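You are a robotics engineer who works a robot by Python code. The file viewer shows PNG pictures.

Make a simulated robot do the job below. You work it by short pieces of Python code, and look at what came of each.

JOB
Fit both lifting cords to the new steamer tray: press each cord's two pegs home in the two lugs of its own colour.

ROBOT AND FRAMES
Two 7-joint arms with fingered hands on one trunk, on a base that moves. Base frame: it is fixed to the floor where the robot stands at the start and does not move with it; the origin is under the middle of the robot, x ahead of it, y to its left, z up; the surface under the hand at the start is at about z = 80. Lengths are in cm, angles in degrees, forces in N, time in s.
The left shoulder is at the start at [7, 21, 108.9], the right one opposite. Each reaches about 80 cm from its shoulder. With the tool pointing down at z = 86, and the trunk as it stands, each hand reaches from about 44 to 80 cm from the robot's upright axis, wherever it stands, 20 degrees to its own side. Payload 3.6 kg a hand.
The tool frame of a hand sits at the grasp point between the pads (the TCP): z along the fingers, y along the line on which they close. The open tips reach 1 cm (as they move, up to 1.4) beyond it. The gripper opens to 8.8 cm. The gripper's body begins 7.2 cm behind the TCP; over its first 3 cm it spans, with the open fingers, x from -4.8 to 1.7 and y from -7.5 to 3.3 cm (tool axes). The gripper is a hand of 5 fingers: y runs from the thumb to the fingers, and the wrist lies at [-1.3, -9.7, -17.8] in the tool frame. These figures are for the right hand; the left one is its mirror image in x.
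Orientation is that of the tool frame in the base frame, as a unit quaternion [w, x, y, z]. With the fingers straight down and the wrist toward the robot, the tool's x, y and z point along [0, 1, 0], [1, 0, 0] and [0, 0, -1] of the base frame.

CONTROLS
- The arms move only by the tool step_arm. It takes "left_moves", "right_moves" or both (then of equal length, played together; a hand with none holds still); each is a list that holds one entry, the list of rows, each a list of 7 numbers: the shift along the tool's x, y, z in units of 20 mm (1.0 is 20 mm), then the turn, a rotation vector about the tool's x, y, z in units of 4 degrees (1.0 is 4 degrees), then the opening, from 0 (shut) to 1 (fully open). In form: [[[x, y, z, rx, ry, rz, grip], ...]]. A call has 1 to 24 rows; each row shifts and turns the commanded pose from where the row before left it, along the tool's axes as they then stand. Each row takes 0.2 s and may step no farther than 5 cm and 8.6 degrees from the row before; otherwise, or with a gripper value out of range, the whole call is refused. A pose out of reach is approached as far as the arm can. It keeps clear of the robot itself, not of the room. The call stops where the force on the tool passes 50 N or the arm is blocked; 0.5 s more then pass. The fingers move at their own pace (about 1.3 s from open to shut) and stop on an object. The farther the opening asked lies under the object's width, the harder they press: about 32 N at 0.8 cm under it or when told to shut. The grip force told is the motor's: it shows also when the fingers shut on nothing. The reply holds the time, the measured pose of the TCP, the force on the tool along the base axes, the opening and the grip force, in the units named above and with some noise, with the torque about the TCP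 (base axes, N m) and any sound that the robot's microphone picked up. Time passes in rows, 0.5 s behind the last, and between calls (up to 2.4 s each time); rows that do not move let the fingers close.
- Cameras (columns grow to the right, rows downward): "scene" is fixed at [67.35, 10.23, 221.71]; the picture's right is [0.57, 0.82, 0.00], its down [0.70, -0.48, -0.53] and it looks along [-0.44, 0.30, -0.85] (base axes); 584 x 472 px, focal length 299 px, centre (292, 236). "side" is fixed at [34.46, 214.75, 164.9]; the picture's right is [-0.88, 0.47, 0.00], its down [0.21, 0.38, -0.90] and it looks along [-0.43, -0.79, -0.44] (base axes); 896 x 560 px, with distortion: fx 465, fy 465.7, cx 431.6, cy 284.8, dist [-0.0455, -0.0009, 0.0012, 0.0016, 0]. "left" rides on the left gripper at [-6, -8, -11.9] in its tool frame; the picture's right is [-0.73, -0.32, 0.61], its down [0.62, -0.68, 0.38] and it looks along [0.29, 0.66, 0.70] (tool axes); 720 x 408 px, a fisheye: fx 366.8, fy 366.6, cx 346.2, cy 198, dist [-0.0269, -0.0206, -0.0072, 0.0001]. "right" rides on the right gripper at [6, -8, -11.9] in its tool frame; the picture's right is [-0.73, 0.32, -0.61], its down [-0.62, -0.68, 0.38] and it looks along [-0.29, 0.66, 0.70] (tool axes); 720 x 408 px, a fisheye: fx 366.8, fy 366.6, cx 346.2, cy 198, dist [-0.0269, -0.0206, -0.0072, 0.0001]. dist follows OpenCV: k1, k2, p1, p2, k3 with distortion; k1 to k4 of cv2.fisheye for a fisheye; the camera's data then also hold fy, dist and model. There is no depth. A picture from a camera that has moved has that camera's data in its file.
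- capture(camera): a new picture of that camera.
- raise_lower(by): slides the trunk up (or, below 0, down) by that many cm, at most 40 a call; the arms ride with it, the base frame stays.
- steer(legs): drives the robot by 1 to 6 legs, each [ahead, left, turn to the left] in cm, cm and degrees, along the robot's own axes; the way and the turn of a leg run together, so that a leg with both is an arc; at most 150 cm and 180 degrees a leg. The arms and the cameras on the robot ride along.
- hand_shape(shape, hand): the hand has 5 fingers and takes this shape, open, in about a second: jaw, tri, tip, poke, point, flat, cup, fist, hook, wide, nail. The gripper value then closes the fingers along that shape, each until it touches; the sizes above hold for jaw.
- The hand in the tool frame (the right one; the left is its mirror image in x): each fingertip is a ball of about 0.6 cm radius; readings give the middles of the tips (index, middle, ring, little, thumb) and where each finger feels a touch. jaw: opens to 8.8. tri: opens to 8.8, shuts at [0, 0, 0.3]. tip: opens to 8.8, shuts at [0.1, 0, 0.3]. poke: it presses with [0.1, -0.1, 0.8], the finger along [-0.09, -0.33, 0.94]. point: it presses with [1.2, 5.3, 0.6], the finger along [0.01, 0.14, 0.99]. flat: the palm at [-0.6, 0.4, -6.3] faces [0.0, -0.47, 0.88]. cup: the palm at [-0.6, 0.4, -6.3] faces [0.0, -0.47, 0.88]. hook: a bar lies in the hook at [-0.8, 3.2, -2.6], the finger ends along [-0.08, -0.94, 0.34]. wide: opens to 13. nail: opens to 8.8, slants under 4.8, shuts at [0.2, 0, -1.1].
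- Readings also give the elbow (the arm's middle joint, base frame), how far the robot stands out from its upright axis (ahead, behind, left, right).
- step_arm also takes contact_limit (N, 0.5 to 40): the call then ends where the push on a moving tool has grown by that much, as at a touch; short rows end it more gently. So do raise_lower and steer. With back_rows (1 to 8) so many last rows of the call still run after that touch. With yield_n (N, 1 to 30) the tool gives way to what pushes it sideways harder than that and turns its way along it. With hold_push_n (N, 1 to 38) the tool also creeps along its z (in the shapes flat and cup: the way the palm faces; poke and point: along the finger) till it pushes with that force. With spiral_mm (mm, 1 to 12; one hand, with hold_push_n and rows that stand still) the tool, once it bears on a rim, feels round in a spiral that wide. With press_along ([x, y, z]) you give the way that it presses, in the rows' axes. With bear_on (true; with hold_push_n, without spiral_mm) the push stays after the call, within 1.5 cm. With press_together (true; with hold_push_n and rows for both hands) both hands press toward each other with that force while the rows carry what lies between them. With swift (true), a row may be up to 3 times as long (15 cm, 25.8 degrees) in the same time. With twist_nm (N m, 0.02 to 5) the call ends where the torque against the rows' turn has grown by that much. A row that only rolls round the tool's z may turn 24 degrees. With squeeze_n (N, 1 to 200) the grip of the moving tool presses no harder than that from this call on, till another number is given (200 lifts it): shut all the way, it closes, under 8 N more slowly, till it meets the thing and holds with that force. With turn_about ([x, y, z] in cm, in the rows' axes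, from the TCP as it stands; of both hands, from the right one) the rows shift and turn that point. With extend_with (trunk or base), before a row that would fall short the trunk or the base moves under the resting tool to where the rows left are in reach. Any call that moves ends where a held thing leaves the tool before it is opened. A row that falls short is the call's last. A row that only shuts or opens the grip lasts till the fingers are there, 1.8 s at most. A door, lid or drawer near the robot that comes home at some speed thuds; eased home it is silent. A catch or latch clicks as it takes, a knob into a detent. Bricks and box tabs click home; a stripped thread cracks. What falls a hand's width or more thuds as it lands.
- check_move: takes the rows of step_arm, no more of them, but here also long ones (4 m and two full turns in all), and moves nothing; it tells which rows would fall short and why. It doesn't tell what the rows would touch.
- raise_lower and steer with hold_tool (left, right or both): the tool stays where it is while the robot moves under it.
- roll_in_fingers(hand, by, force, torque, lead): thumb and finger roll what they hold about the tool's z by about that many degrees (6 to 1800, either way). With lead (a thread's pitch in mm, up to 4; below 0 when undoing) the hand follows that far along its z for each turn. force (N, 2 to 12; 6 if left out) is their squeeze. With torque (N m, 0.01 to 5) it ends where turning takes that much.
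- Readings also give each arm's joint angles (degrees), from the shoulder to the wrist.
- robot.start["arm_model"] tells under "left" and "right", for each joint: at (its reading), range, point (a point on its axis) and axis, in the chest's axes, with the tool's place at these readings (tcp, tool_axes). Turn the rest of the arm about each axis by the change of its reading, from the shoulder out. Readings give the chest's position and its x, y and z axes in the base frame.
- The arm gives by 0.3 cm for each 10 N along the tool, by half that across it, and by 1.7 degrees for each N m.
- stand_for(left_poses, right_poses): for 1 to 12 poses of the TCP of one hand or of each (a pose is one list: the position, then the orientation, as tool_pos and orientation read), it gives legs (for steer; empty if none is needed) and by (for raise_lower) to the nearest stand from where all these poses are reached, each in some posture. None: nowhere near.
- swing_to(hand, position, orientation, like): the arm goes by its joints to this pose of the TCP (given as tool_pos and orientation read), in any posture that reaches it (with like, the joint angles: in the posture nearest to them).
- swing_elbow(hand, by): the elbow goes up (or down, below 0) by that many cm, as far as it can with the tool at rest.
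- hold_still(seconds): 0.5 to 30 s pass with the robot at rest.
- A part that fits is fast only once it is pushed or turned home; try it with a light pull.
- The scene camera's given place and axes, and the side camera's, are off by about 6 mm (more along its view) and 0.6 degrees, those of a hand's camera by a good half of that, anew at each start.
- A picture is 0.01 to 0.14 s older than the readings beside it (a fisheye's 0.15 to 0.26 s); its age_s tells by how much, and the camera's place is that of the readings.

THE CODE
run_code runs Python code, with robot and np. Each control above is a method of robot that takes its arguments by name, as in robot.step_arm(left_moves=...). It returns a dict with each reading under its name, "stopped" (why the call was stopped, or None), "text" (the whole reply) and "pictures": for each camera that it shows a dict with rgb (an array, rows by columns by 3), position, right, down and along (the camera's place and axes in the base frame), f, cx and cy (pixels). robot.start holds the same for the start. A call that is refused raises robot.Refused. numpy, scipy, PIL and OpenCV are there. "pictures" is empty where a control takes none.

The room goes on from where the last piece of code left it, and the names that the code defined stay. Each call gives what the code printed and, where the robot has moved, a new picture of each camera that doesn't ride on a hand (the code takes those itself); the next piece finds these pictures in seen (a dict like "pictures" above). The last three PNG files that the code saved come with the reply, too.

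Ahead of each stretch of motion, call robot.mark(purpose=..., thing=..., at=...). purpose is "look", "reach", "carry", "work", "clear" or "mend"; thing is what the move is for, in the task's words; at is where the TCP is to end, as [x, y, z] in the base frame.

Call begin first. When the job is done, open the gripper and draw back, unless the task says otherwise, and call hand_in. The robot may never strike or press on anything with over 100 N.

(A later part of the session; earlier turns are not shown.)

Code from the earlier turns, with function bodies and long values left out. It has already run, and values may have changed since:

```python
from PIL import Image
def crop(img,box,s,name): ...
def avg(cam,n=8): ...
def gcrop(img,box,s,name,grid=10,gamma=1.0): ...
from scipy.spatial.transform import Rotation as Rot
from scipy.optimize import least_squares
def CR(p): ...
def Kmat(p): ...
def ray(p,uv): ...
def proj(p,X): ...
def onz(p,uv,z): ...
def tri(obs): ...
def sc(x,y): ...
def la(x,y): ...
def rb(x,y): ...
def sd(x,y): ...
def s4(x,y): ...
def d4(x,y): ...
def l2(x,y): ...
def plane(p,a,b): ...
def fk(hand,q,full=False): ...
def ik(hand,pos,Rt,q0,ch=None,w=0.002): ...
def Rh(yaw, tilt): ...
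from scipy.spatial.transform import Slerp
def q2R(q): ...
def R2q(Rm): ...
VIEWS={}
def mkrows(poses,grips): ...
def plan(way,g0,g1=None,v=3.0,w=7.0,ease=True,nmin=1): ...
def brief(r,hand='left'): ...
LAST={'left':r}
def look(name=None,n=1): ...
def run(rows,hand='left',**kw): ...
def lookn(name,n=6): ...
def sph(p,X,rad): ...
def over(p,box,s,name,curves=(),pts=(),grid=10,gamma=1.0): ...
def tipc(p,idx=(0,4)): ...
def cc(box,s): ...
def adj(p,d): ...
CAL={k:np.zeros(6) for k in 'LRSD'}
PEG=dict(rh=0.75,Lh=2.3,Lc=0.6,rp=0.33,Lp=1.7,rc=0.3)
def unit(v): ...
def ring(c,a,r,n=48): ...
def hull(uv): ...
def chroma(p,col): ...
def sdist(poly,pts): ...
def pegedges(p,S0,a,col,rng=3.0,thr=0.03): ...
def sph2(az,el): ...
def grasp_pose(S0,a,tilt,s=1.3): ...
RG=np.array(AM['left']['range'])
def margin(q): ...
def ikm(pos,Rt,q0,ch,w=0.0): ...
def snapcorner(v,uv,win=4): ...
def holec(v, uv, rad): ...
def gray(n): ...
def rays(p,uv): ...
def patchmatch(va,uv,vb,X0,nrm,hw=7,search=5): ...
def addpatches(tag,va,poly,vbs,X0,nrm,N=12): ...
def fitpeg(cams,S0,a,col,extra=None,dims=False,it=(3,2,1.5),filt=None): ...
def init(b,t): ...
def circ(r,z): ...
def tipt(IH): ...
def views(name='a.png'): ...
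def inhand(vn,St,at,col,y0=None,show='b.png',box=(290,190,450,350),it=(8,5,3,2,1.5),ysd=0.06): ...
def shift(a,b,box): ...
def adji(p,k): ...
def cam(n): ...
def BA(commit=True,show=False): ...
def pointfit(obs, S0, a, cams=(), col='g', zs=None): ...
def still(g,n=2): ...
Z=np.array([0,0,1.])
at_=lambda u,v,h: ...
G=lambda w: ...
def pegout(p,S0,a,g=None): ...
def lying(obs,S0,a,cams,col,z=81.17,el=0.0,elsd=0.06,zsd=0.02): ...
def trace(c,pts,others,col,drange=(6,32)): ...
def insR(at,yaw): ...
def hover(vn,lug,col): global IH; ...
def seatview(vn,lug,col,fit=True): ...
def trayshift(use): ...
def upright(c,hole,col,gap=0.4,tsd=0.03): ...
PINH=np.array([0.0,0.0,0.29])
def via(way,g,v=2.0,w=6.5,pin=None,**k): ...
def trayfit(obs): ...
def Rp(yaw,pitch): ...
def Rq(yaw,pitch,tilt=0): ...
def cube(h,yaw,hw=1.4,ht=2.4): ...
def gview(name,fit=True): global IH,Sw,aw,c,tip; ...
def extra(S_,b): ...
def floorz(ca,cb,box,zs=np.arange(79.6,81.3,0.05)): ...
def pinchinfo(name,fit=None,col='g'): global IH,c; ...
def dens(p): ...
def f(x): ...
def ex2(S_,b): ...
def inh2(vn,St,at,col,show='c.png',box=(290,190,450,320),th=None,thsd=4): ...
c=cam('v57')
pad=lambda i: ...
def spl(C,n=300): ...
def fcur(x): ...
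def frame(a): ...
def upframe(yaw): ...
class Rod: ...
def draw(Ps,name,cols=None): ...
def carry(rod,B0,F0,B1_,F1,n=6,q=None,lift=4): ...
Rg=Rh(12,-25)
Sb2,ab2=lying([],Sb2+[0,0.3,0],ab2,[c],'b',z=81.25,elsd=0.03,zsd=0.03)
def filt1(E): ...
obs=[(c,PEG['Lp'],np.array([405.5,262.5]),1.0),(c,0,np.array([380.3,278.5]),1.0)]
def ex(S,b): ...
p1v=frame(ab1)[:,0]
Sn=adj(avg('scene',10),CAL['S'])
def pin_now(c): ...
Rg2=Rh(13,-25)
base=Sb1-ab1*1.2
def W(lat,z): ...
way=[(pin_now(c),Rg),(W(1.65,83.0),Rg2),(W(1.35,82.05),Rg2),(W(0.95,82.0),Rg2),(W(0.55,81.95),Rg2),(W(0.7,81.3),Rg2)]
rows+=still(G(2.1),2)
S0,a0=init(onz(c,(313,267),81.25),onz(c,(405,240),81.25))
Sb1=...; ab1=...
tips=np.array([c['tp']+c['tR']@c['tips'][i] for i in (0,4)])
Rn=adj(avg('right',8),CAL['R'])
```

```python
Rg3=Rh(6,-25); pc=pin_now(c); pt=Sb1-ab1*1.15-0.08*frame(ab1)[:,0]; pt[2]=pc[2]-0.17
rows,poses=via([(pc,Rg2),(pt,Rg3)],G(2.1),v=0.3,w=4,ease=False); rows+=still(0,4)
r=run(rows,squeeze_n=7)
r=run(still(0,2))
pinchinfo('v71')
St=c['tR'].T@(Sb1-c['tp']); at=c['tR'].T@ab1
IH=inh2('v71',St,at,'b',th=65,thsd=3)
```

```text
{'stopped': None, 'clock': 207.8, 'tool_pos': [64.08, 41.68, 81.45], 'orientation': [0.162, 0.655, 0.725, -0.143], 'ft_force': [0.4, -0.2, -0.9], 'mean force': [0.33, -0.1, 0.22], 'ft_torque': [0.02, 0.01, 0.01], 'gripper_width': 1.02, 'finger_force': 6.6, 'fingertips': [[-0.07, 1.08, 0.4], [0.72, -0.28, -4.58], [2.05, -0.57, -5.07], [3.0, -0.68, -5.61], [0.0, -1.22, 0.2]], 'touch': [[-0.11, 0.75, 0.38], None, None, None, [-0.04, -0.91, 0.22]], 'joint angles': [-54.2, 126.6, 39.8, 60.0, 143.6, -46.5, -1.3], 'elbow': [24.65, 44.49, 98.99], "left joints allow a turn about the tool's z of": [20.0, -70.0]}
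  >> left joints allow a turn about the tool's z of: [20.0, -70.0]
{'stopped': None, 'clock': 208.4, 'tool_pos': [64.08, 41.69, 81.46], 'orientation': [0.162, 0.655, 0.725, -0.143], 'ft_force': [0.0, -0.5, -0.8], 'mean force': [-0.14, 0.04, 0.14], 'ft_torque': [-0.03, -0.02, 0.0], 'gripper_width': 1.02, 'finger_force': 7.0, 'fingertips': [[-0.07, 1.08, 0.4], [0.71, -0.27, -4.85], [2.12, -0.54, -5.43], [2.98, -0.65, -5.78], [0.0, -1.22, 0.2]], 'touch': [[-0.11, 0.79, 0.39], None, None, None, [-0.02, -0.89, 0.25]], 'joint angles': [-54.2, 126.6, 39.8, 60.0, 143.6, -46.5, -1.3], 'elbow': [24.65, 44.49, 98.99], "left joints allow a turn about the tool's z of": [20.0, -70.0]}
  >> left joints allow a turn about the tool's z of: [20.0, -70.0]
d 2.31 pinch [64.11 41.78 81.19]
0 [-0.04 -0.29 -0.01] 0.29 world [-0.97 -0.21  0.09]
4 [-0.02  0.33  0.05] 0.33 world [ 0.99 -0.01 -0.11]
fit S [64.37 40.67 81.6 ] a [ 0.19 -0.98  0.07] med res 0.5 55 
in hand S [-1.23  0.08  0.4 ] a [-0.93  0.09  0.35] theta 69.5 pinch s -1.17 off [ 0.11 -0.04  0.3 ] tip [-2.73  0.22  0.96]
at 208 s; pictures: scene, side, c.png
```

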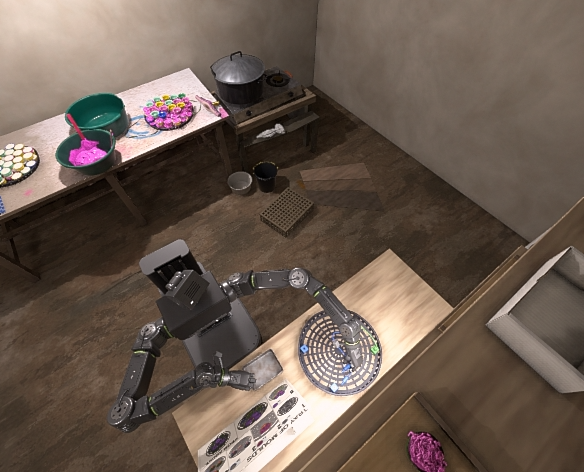

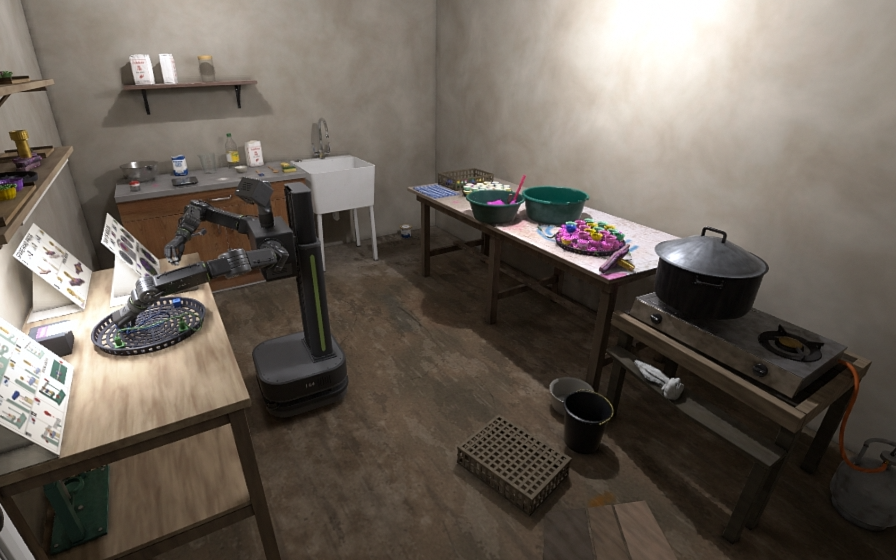

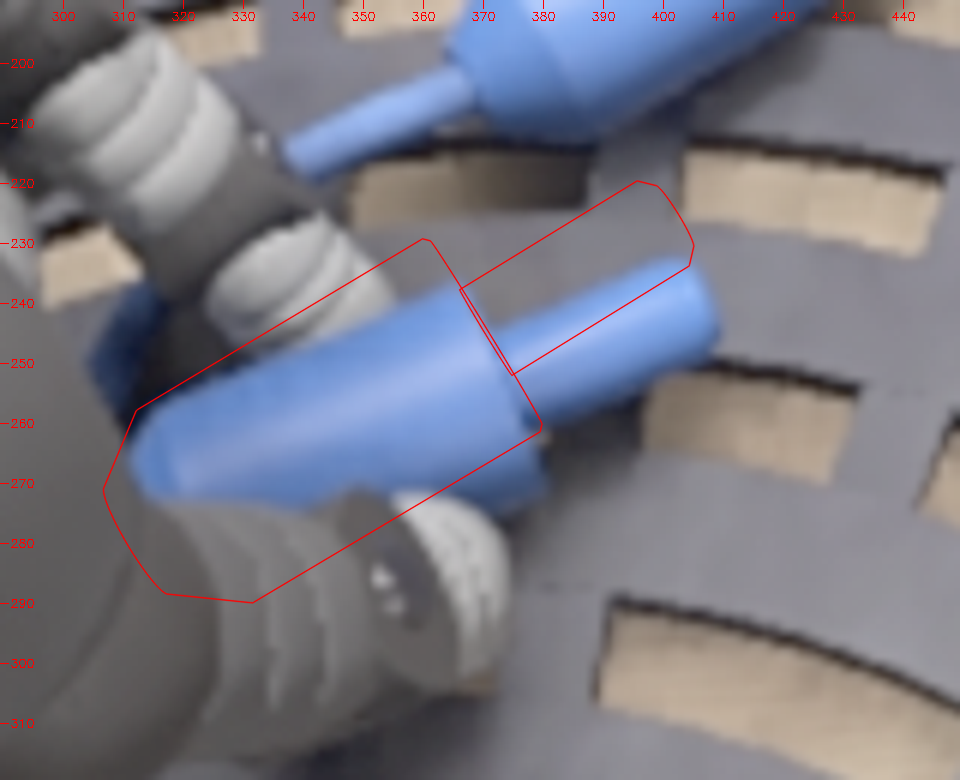

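```python
S0,a0=init(onz(c,(313,268),81.25),onz(c,(407,239),81.25))
for z in(81.0,81.25,81.5):
    S0,a0=init(onz(c,(313,268),z),onz(c,(407,239),z))
    S1,a1=lying([],S0,a0,[c],'b',z=z,elsd=0.06,zsd=0.02)
    pc=pin_now(c); d=pc-S1; off=d-a1*(d@a1); print('yaw',np.degrees(np.arctan2(a1[0],-a1[1])).round(1),'s',(d@a1).round(2),'off lat',(off@frame(a1)[:,0]).round(2),'z',off[2].round(2))
    if z==81.25: Sb1,ab1=S1,a1
IH=inh2('v71',c['tR'].T@(Sb1-c['tp']),c['tR'].T@ab1,'b',th=65,thsd=3)
T=[]
for i in range(8):
    q=robot.check_move(left_moves=[still(0,1)]) if False else robot.capture(camera='left')
    T.append((q.get('left_fingertips'),q.get('left_touch')))
print(T[0],T[-1])
Rn=adj(avg('right',8),CAL['R']); tips=np.array([c['tp']+c['tR']@c['tips'][i] for i in (0,4)])
i2=over(Rn,(255,55,315,115),16,'a.png',pegout(Rn,Sb1,ab1),gamma=0.8,pts=[proj(Rn,tips)])
```

```text
fit S [64.33 40.63 81.  ] a [ 0.04 -1.   -0.  ] med res 0.4 111 
yaw 2.3 s -1.16 off lat -0.18 z 0.19
fit S [64.18 40.65 81.22] a [ 0.06 -1.   -0.03] med res 0.44 113 
yaw 3.6 s -1.13 off lat -0.0 z -0.06
fit S [63.91 40.67 81.59] a [-0.02 -1.    0.08] med res 0.59 122 
yaw -1.0 s -1.14 off lat 0.18 z -0.31
fit S [64.18 40.65 81.23] a [ 0.06 -1.   -0.03] med res 0.41 109 
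in hand S [-1.08 -0.12  0.74] a [-0.9  -0.04  0.44] theta 63.6 pinch s -1.13 off [ 0.03 -0.    0.06] tip [-2.52 -0.18  1.46]
(None, None) (None, None)
at 208 s; pictures: c.png, a.png
```

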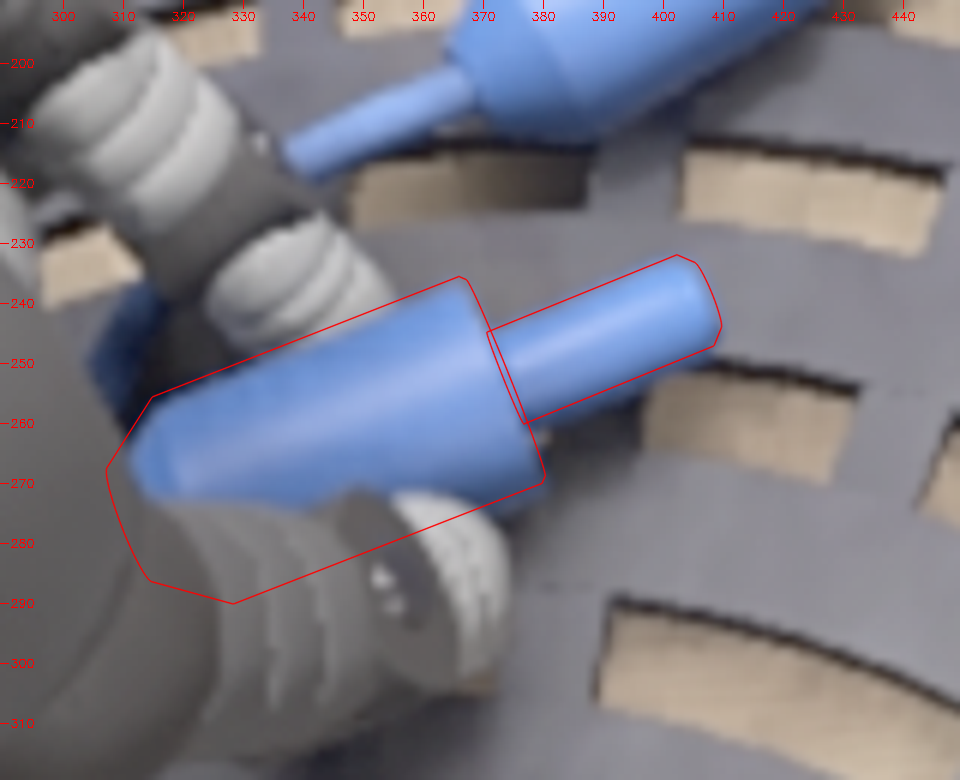

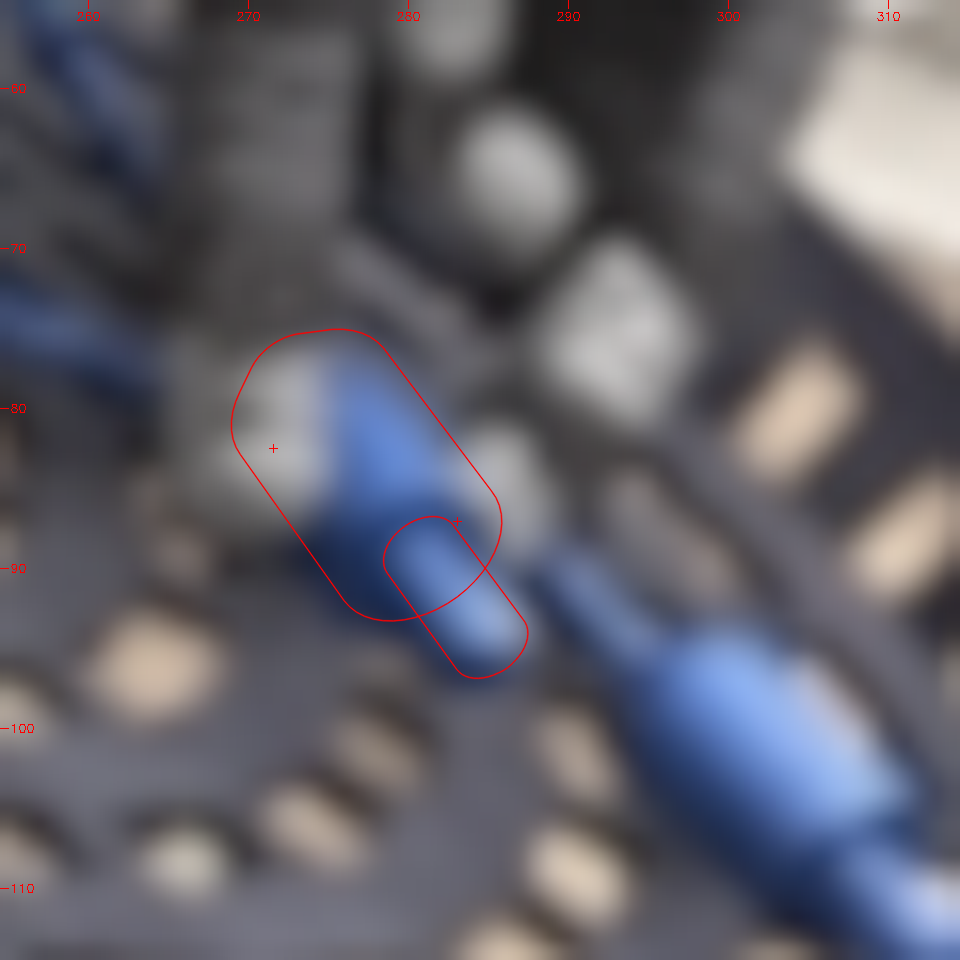

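```python
print(RG)
holeB=np.array([47.3,30.9,82.9]); pc=pin_now(c)
def carry_way(yaw,h=1.6):
    Ri=insR(IH[1],yaw); tpz=holeB+h*Z-Ri@tipt(IH); pe=tpz+Ri@PINH
    sl=Slerp([0,1],Rot.from_matrix([Rg3,Ri])); Rm=lambda u:sl(u).as_matrix()
    return [(pc,Rg3),(pc+[0,0,1.6],Rg3),(pc+[-1.5,-0.5,4.5],Rm(0.12)),(np.array([55.5,36.5,88.0]),Rm(0.55)),(pe+[1.2,0.8,0.8],Rm(0.93)),(pe,Ri)],Ri,tpz
for yaw in(-10,-20,-30,-45):
    way,Ri,tpz=carry_way(yaw); rows,poses=via(way+[(way[-1][0]-3.2*Z,Ri)],0,v=4,w=8.4,ease=False)
    t=robot.check_move(left_moves=[rows])['text']; print(yaw,len(rows),t[:330].replace('\n',' | '))
    print('   cam',(tpz-2.8*Z+Ri@[-6,-8,-11.9]).round(1),'wrist',(tpz-2.8*Z+Ri@[1.3,-9.7,-17.8]).round(1))
```

```text
[[ -66.  170.]
 [ -23.  147.]
 [-147.  147.]
 [   2.  144.]
 [-164.  164.]
 [ -81.   81.]
 [-172.  172.]]
-10 12 left hand would fall short: row 11, 12 (row 11: joint 2, 6 at its end (1 is at the shoulder); short by 0.5 cm and 2.0 degrees; the last pose is in reach with the trunk moved by -10.0 cm; with extend_with the robot looks for a place from which the rows are in reach) | left fingertips at the last pose, as now bent (base frame): [[48
   cam [37.1 19.  84.2] wrist [34.8 17.3 93.3]
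-20 13 every row is in reach | left fingertips at the last pose, as now bent (base frame): [[48.4, 30.4, 83.9], [45.5, 26.8, 86.9], [45.2, 27.0, 88.4], [45.2, 27.1, 89.4], [46.2, 31.2, 84.0]]
   cam [35.2 20.9 84.2] wrist [32.6 19.7 93.3]
-30 13 every row is in reach | left fingertips at the last pose, as now bent (base frame): [[48.4, 30.2, 83.9], [44.9, 27.2, 86.9], [44.7, 27.5, 88.4], [44.6, 27.5, 89.4], [46.3, 31.4, 84.0]]
   cam [33.7 23.2 84.2] wrist [30.9 22.4 93.3]
-45 13 left hand would fall short: row 13 (row 13: joint 4 at its end (1 is at the shoulder); short by 2.9 cm and 1.0 degrees; the last pose is in reach with the trunk moved by -5.0 cm; with extend_with the robot looks for a place from which the rows are in reach) | left fingertips at the last pose, as now bent (base frame): [[48.2, 29.9
   cam [32.1 27.  84.2] wrist [29.2 27.  93.3]
at 208 s; pictures: scene, side
```

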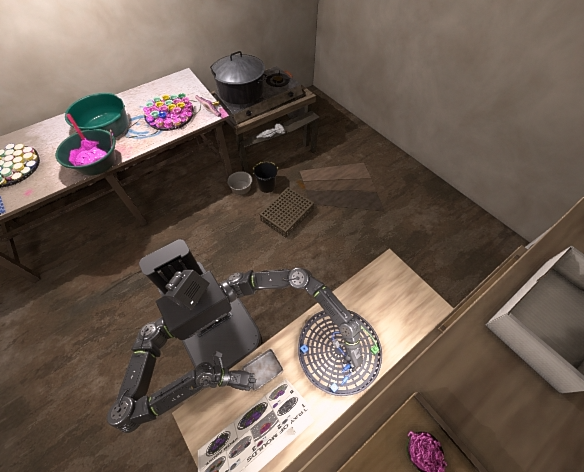

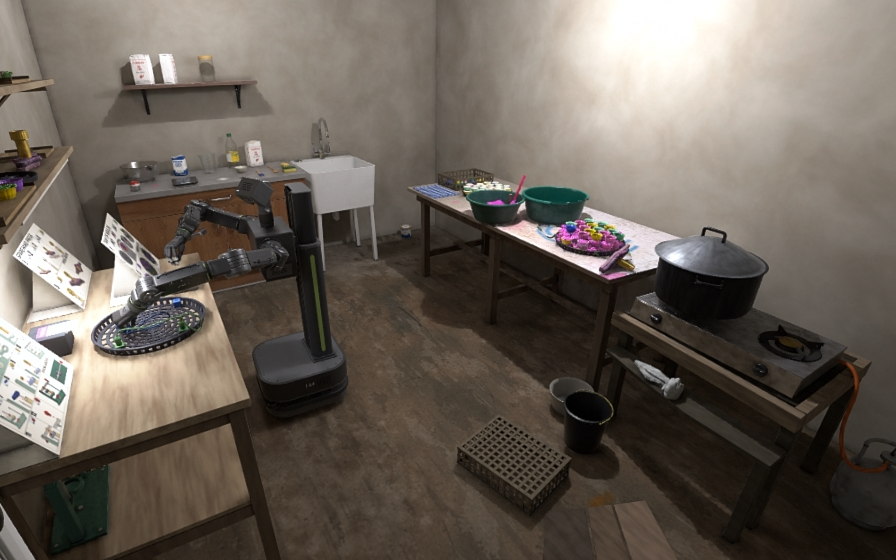

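```python
ch=np.array(LAST['left']['chest position']); q0=np.array([56.7,123,-65.9,143.8,3,-47.4,30.2])
for yaw,tilt,z in((-20,64,84.5),(-25,64,84.5),(-30,64,84.5),(-20,73,84.5),(-25,73,84.5),(-30,73,84.5),(-35,73,84.5),(-30,30,86.5),(-30,0,86.5),(-40,0,86.5)):
    q,e=ikm(np.array([47.3,30.9,z])-Rh(yaw,tilt)@PINH,Rh(yaw,tilt),q0 if tilt>50 else np.array([0,130,0,100,130,-50,-40.]),ch); print(yaw,tilt,q.round(0),round(e,2))
```

```text
-20 64 [ 151.   48. -146.  136.   47.  -80.   42.] 2.53
-25 64 [ 151.   54. -146.  140.   41.  -80.   39.] 1.37
-30 64 [ 150.   59. -146.  143.   35.  -80.   35.] 0.16
-20 73 [ 149.   47. -146.  135.   42.  -80.   38.] 5.39
-25 73 [ 149.   55. -146.  139.   34.  -80.   33.] 4.1
-30 73 [ 147.   62. -146.  143.   27.  -80.   29.] 2.57
-35 73 [ 145.   61. -146.  143.   23.  -80.   30.] 1.76
-30 30 [ -7. 122.  20. 127.  82. -52.  19.] 0.0
-30 0 [ -7. 122.  14. 110. 127. -48.  -8.] 0.0
-40 0 [-10. 122.  15. 106. 136. -50. -24.] 0.0
at 208 s; pictures: none, as the robot has not moved
```

```python
qn=np.array(LAST['left']['left_joint angles'])
for yaw,tilt in((-20,64),(-25,64),(-30,64),(-35,64),(-20,73),(-25,73),(-30,73),(-35,73)):
    q=qn.copy(); sl=Slerp([0,1],Rot.from_matrix([Rg3,Rh(yaw,tilt)])); pe=np.array([47.3,30.9,84.5])
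    for u in np.linspace(0,1,9):
        R_=sl(u).as_matrix(); q,e=ikm(pc+(pe-pc)*u+Z*4*np.sin(np.pi*u)-R_@PINH,R_,q,ch)
    print(yaw,tilt,q.round(0),round(e,2))
```

```text
-20 64 [-25. 141.  25. 140.  45. -79.  54.] 0.01
-25 64 [-23. 137.  23. 142.  40. -76.  50.] 0.01
-30 64 [-20. 133.  21. 143.  36. -72.  46.] 0.15
-35 64 [-17. 129.  18. 143.  33. -67.  41.] 0.67
-20 73 [-24. 146.  20. 141.  39. -80.  56.] 1.7
-25 73 [-24. 146.  19. 143.  34. -80.  57.] 0.43
-30 73 [-26. 138.  22. 143.  29. -80.  49.] 1.03
-35 73 [-25. 131.  21. 143.  24. -75.  43.] 1.74
at 208 s; pictures: none, as the robot has not moved
```

```python
def track(q,seq,ch,n=4):
    out=[]
    for (p0,R0),(p1,R1) in zip(seq[:-1],seq[1:]):
        sl=Slerp([0,1],Rot.from_matrix([R0,R1])); em=0
        for u in np.linspace(0,1,n+1)[1:]:
            R_=sl(u).as_matrix(); q,e=ikm(p0+(p1-p0)*u-R_@PINH,R_,q,ch); em=max(em,e)
        m=np.minimum(q-RG[:,0],RG[:,1]-q); out.append('%4.0f(J%d)%s'%(m.min(),m.argmin()+1,'!%.1f'%em if em>0.2 else '    '))
    return out
A=lambda *x:np.array(x,float)
for sh,yw in(((0,0),-26),((-4,0),-30),((-6,0),-33),((0,-8),-26),((0,-12),-22),((-3,-8),-28)):
    seq=[(pc,Rg3),(A(47.3,30.9,84.5),Rh(yw,64)),(A(47.3,30.9,84.5),Rh(yw,73)),(A(47.3,30.9,86.3),Rh(yw,0)),(A(56,35,81.2),Rh(45,-25)),(A(67,32,84.5),Rh(-35,64)),(A(67,32,84.5),Rh(-35,73)),(A(67,32,86.3),Rh(-20,0))]
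    print(sh,yw,' '.join(track(qn.copy(),seq,ch+[*sh,0])))
```

```text
(0, 0) -26    2(J4)        1(J6)!0.4   25(J6)       25(J2)       10(J2)        9(J2)        5(J2)    
(-4, 0) -30    9(J4)        2(J6)       25(J6)       25(J2)        5(J2)        4(J2)        1(J1)!1.2
(-6, 0) -33   13(J4)        6(J6)       25(J6)       21(J2)        2(J2)        2(J2)        1(J1)!2.9
(0, -8) -26    5(J4)        2(J4)       25(J6)       25(J2)       17(J2)       17(J2)        5(J2)    
(0, -12) -22    8(J4)        6(J4)       25(J6)       25(J2)       20(J2)       19(J1)        1(J1)    
(-3, -8) -28   10(J4)        8(J4)       25(J6)       25(J2)       13(J2)       12(J2)        1(J1)!1.4
at 208 s; pictures: none, as the robot has not moved
```

```python
way,Ri,tpz=carry_way(-25,1.7)
rows,poses=via(way,0,v=1.9,w=6.5); rows+=still(0,2); print(len(rows))
assert robot.check_move(left_moves=[rows[:24]])['text'].startswith('every')
robot.mark(purpose='carry',thing='first blue peg to the near blue lug',at=list(map(float,tpz)))
r=run(rows)
pinchinfo('v72')
Image.fromarray(VIEWS['v72']['rgb']).resize((1440,816),Image.LANCZOS).save('b.png')
_=over(c,(290,190,470,350),6,'c.png',pegout(c,c['tp']+c['tR']@IH[0],c['tR']@IH[1]),gamma=0.7)
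Sn,Dn=views('a.png')
```

```text
21
{'stopped': None, 'clock': 212.8, 'tool_pos': [47.41, 30.45, 87.48], 'orientation': [-0.273, 0.709, 0.465, 0.454], 'ft_force': [-1.0, 0.1, 0.0], 'mean force': [-0.22, 0.05, 0.43], 'ft_torque': [-0.04, 0.0, -0.02], 'gripper_width': 1.07, 'finger_force': 6.8, 'fingertips': [[-0.07, 1.08, 0.4], [0.71, -0.18, -4.92], [2.12, -0.39, -5.53], [3.05, -0.47, -5.97], [-0.1, -1.24, 0.2]], 'touch': [[-0.12, 0.82, 0.39], None, None, None, [-0.19, -0.9, 0.28]], 'joint angles': [-17.1, 137.8, 24.1, 140.7, 45.0, -74.2, 48.6], 'elbow': [16.34, 40.6, 111.33], "left joints allow a turn about the tool's z of": [90.0, -10.0]}
  >> left joints allow a turn about the tool's z of: [90.0, -10.0]
d 2.33 pinch [47.59 30.73 87.27]
0 [-0.05 -0.26 -0.01] 0.26 world [-0.94  0.3  -0.19]
4 [-0.09  0.34  0.08] 0.36 world [ 0.9  -0.32 -0.29]
at 214 s; pictures: scene, side, b.png, c.png, a.png
```

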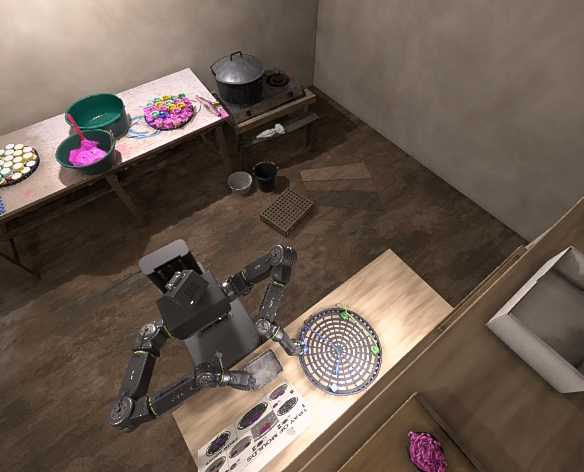

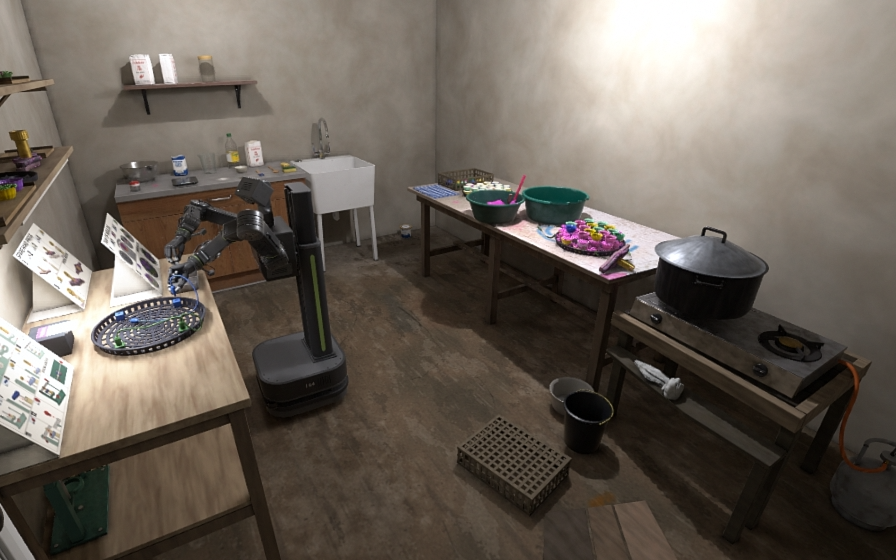

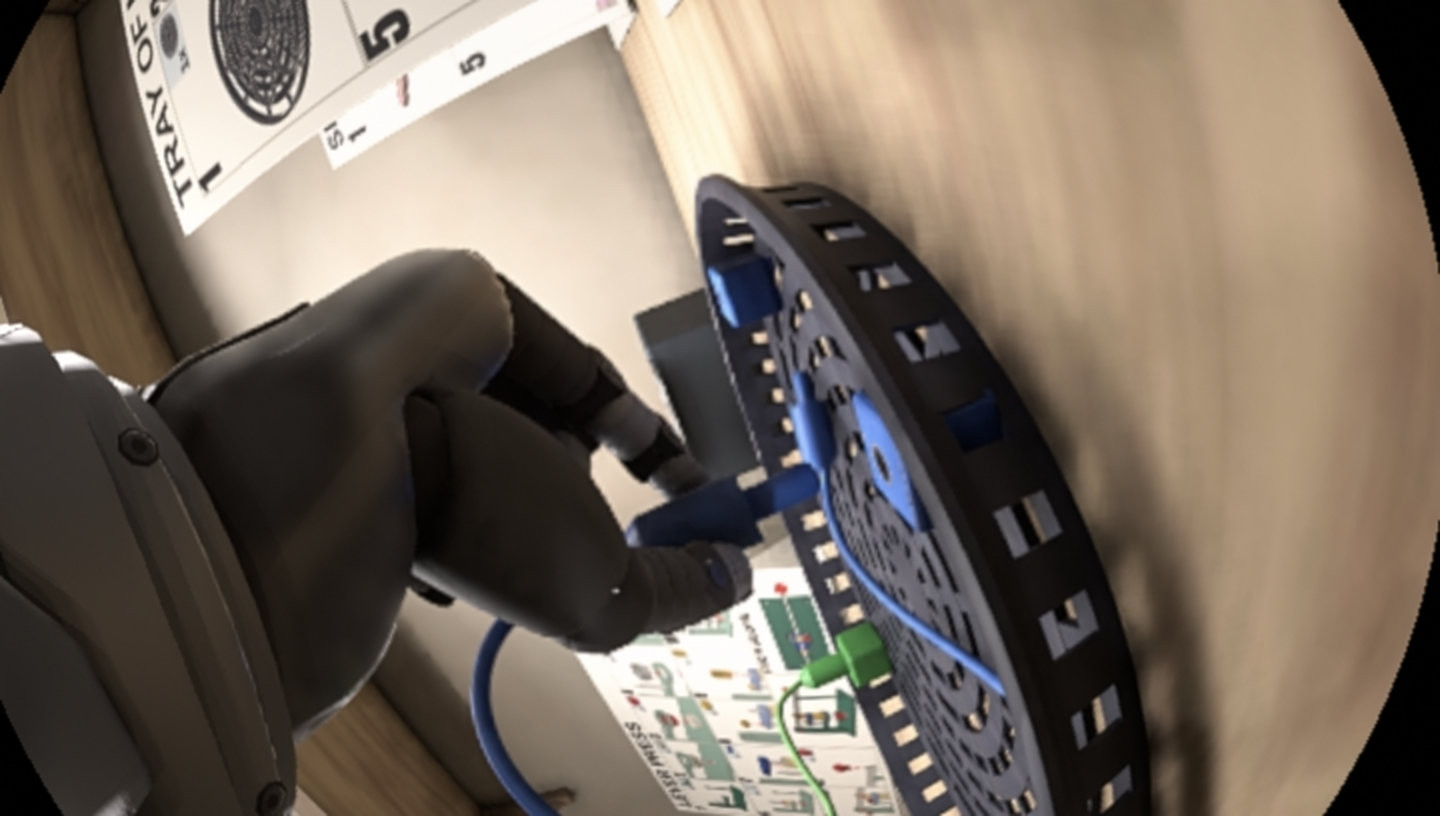

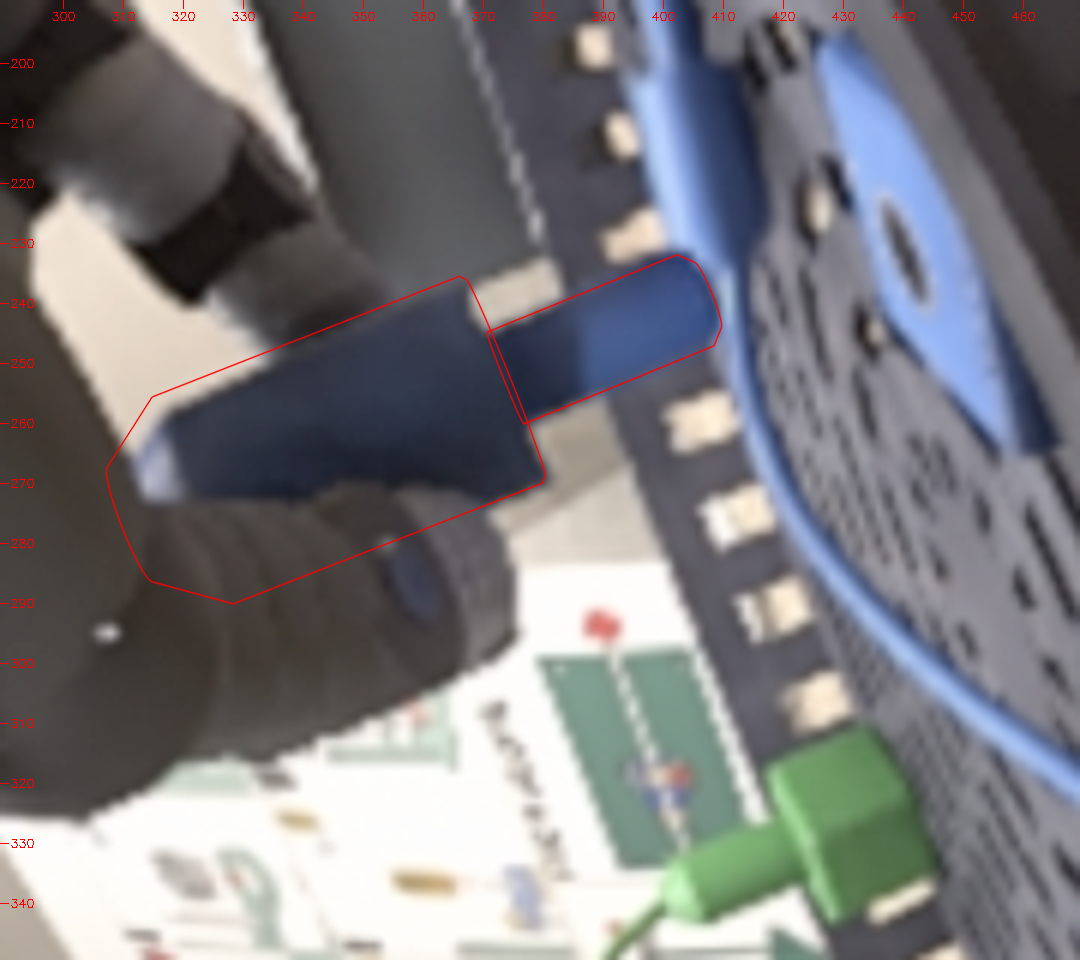

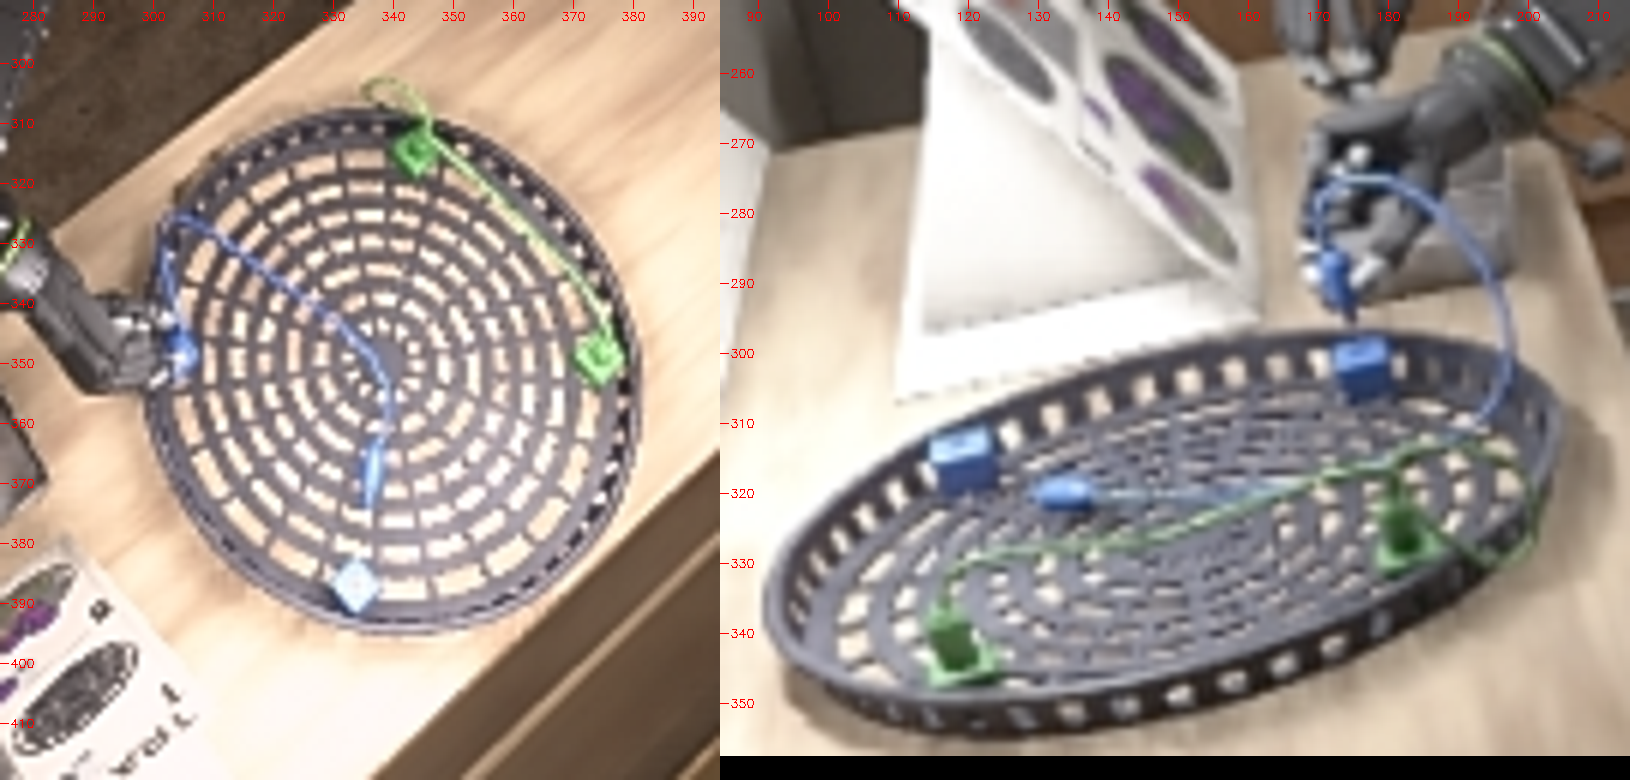

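```python
h72=holec('v72',(440,231.5),4) if False else np.array([440.3,231.5])
tip=c['tp']+c['tR']@tipt(IH); ax=c['tR']@IH[1]; print('tip',tip,'axis',ax,'cam',c['position'])
for z in(82.8,82.9,83.0,83.1): print(z,onz(c,h72,z))
Rn=adj(avg('right',8),CAL['R']); Dn=adj(avg('side',10),CAL['D']); Sn=adj(avg('scene',10),CAL['S'])
Sw=c['tp']+c['tR']@IH[0]
_=over(c,(395,185,475,275),11,'c.png',gamma=0.8,grid=5)
i1=over(Rn,(160,10,260,110),8,'a.png',pegout(Rn,Sw,ax),gamma=0.7,pts=[proj(Rn,holeB)])
i2=over(Dn,(162,278,190,310),25,'a.png',pegout(Dn,Sw,ax),gamma=0.8,pts=[proj(Dn,holeB)],grid=5)
Image.fromarray(np.hstack([i1,i2])).save('b.png')
i3=over(Sn,(294,338,314,358),35,'a.png',pegout(Sn,Sw,ax),pts=[proj(Sn,holeB)],grid=5)
```

```text
tip [47.57 30.7  84.58] axis [-0.    0.01 -1.  ] cam [34.16 21.74 86.83]
82.8 [48.37 31.61 82.8 ]
82.9 [48.02 31.36 82.9 ]
83.0 [47.67 31.12 83.  ]
83.1 [47.31 30.87 83.1 ]
at 214 s; pictures: c.png, b.png, a.png
```

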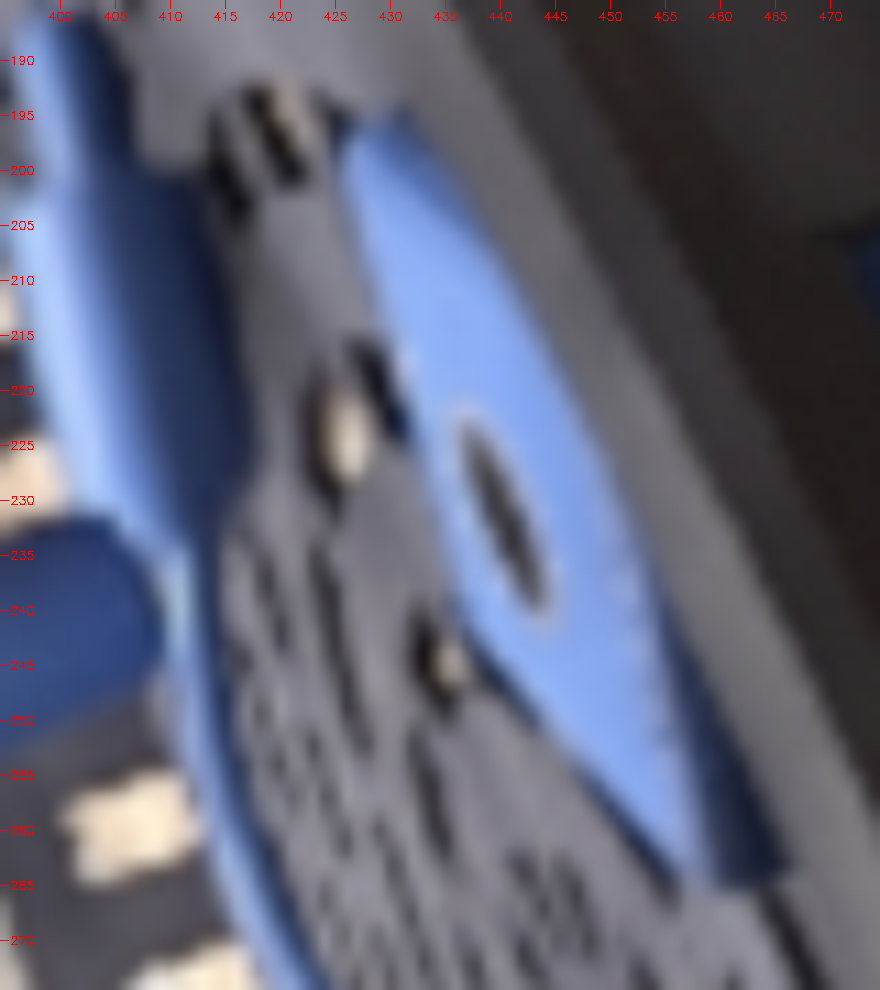

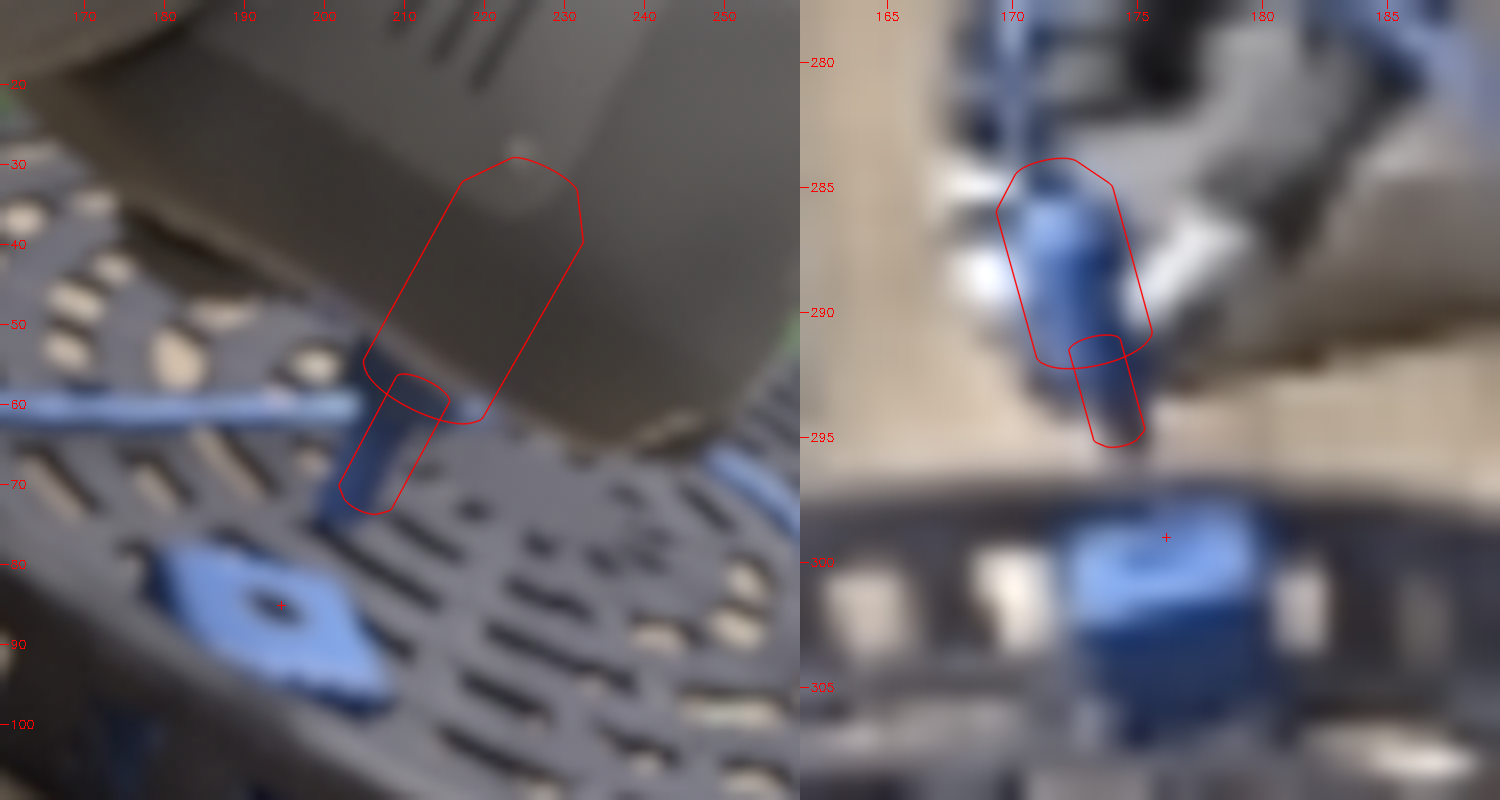

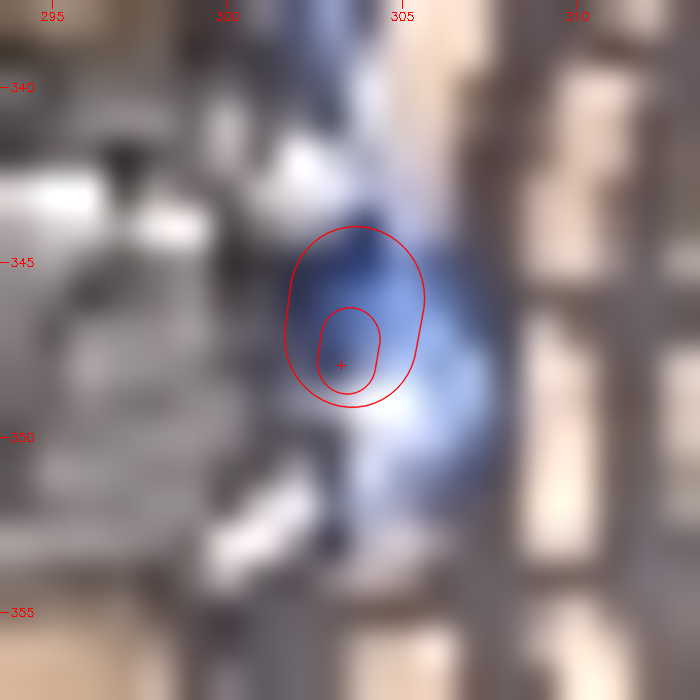

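```python
Rn=adj(avg('right',16),CAL['R']); VIEWS['Rx']=Rn
hR=holec('Rx',(193.8,85.3),5); print(hR)
sh=np.array([-2.9,1.6])
im=Rn['rgb'].astype(float); bl=(im[...,2]-im[...,0])/(im.sum(2)+30)
q=dict(Rn); q['rgb']=np.clip(np.dstack([bl]*3)*900,0,255).astype(np.uint8)
cv=[o+sh for o in pegout(Rn,Sw,ax)]
i1=over(Rn,(182,45,222,95),18,'a.png',cv,gamma=0.6,pts=[hR],grid=5); i2=over(q,(182,45,222,95),18,'a.png',cv,pts=[hR],grid=5)
Image.fromarray(np.hstack([i1,i2])).save('b.png')
def reloff(tip,obs,d0=(0,0,-1.6)):
    # obs: (camera, pixel of hole, pixel shift of the tip from its model, weight)
    f=lambda d:np.concatenate([(proj(p,tip+d)+s-h)*w for p,h,s,w in obs]); s=least_squares(f,np.array(d0,float)); J=s.jac
    print('hole - tip',s.x.round(2),'res',s.fun.round(2),'sd',np.sqrt(np.diag(np.linalg.inv(J.T@J))).round(2)); return s.x
d=reloff(tip,[(c,h72,0,1.5),(Rn,hR,sh,2)])
d=reloff(tip,[(c,h72,0,1.5),(Rn,hR,sh,2),(Dn,np.array([175.5,299.9]),np.array([-0.1,0.9]),3)])
```

```text
[193.72  85.21]
hole - tip [-0.11  0.28 -1.52] res [-0.12  0.13 -0.05  0.28] sd [0.08 0.07 0.04]
hole - tip [-0.09  0.29 -1.52] res [ 0.02  0.19  0.1   0.34 -0.07 -0.43] sd [0.06 0.06 0.03]
at 214 s; pictures: a.png, b.png
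```

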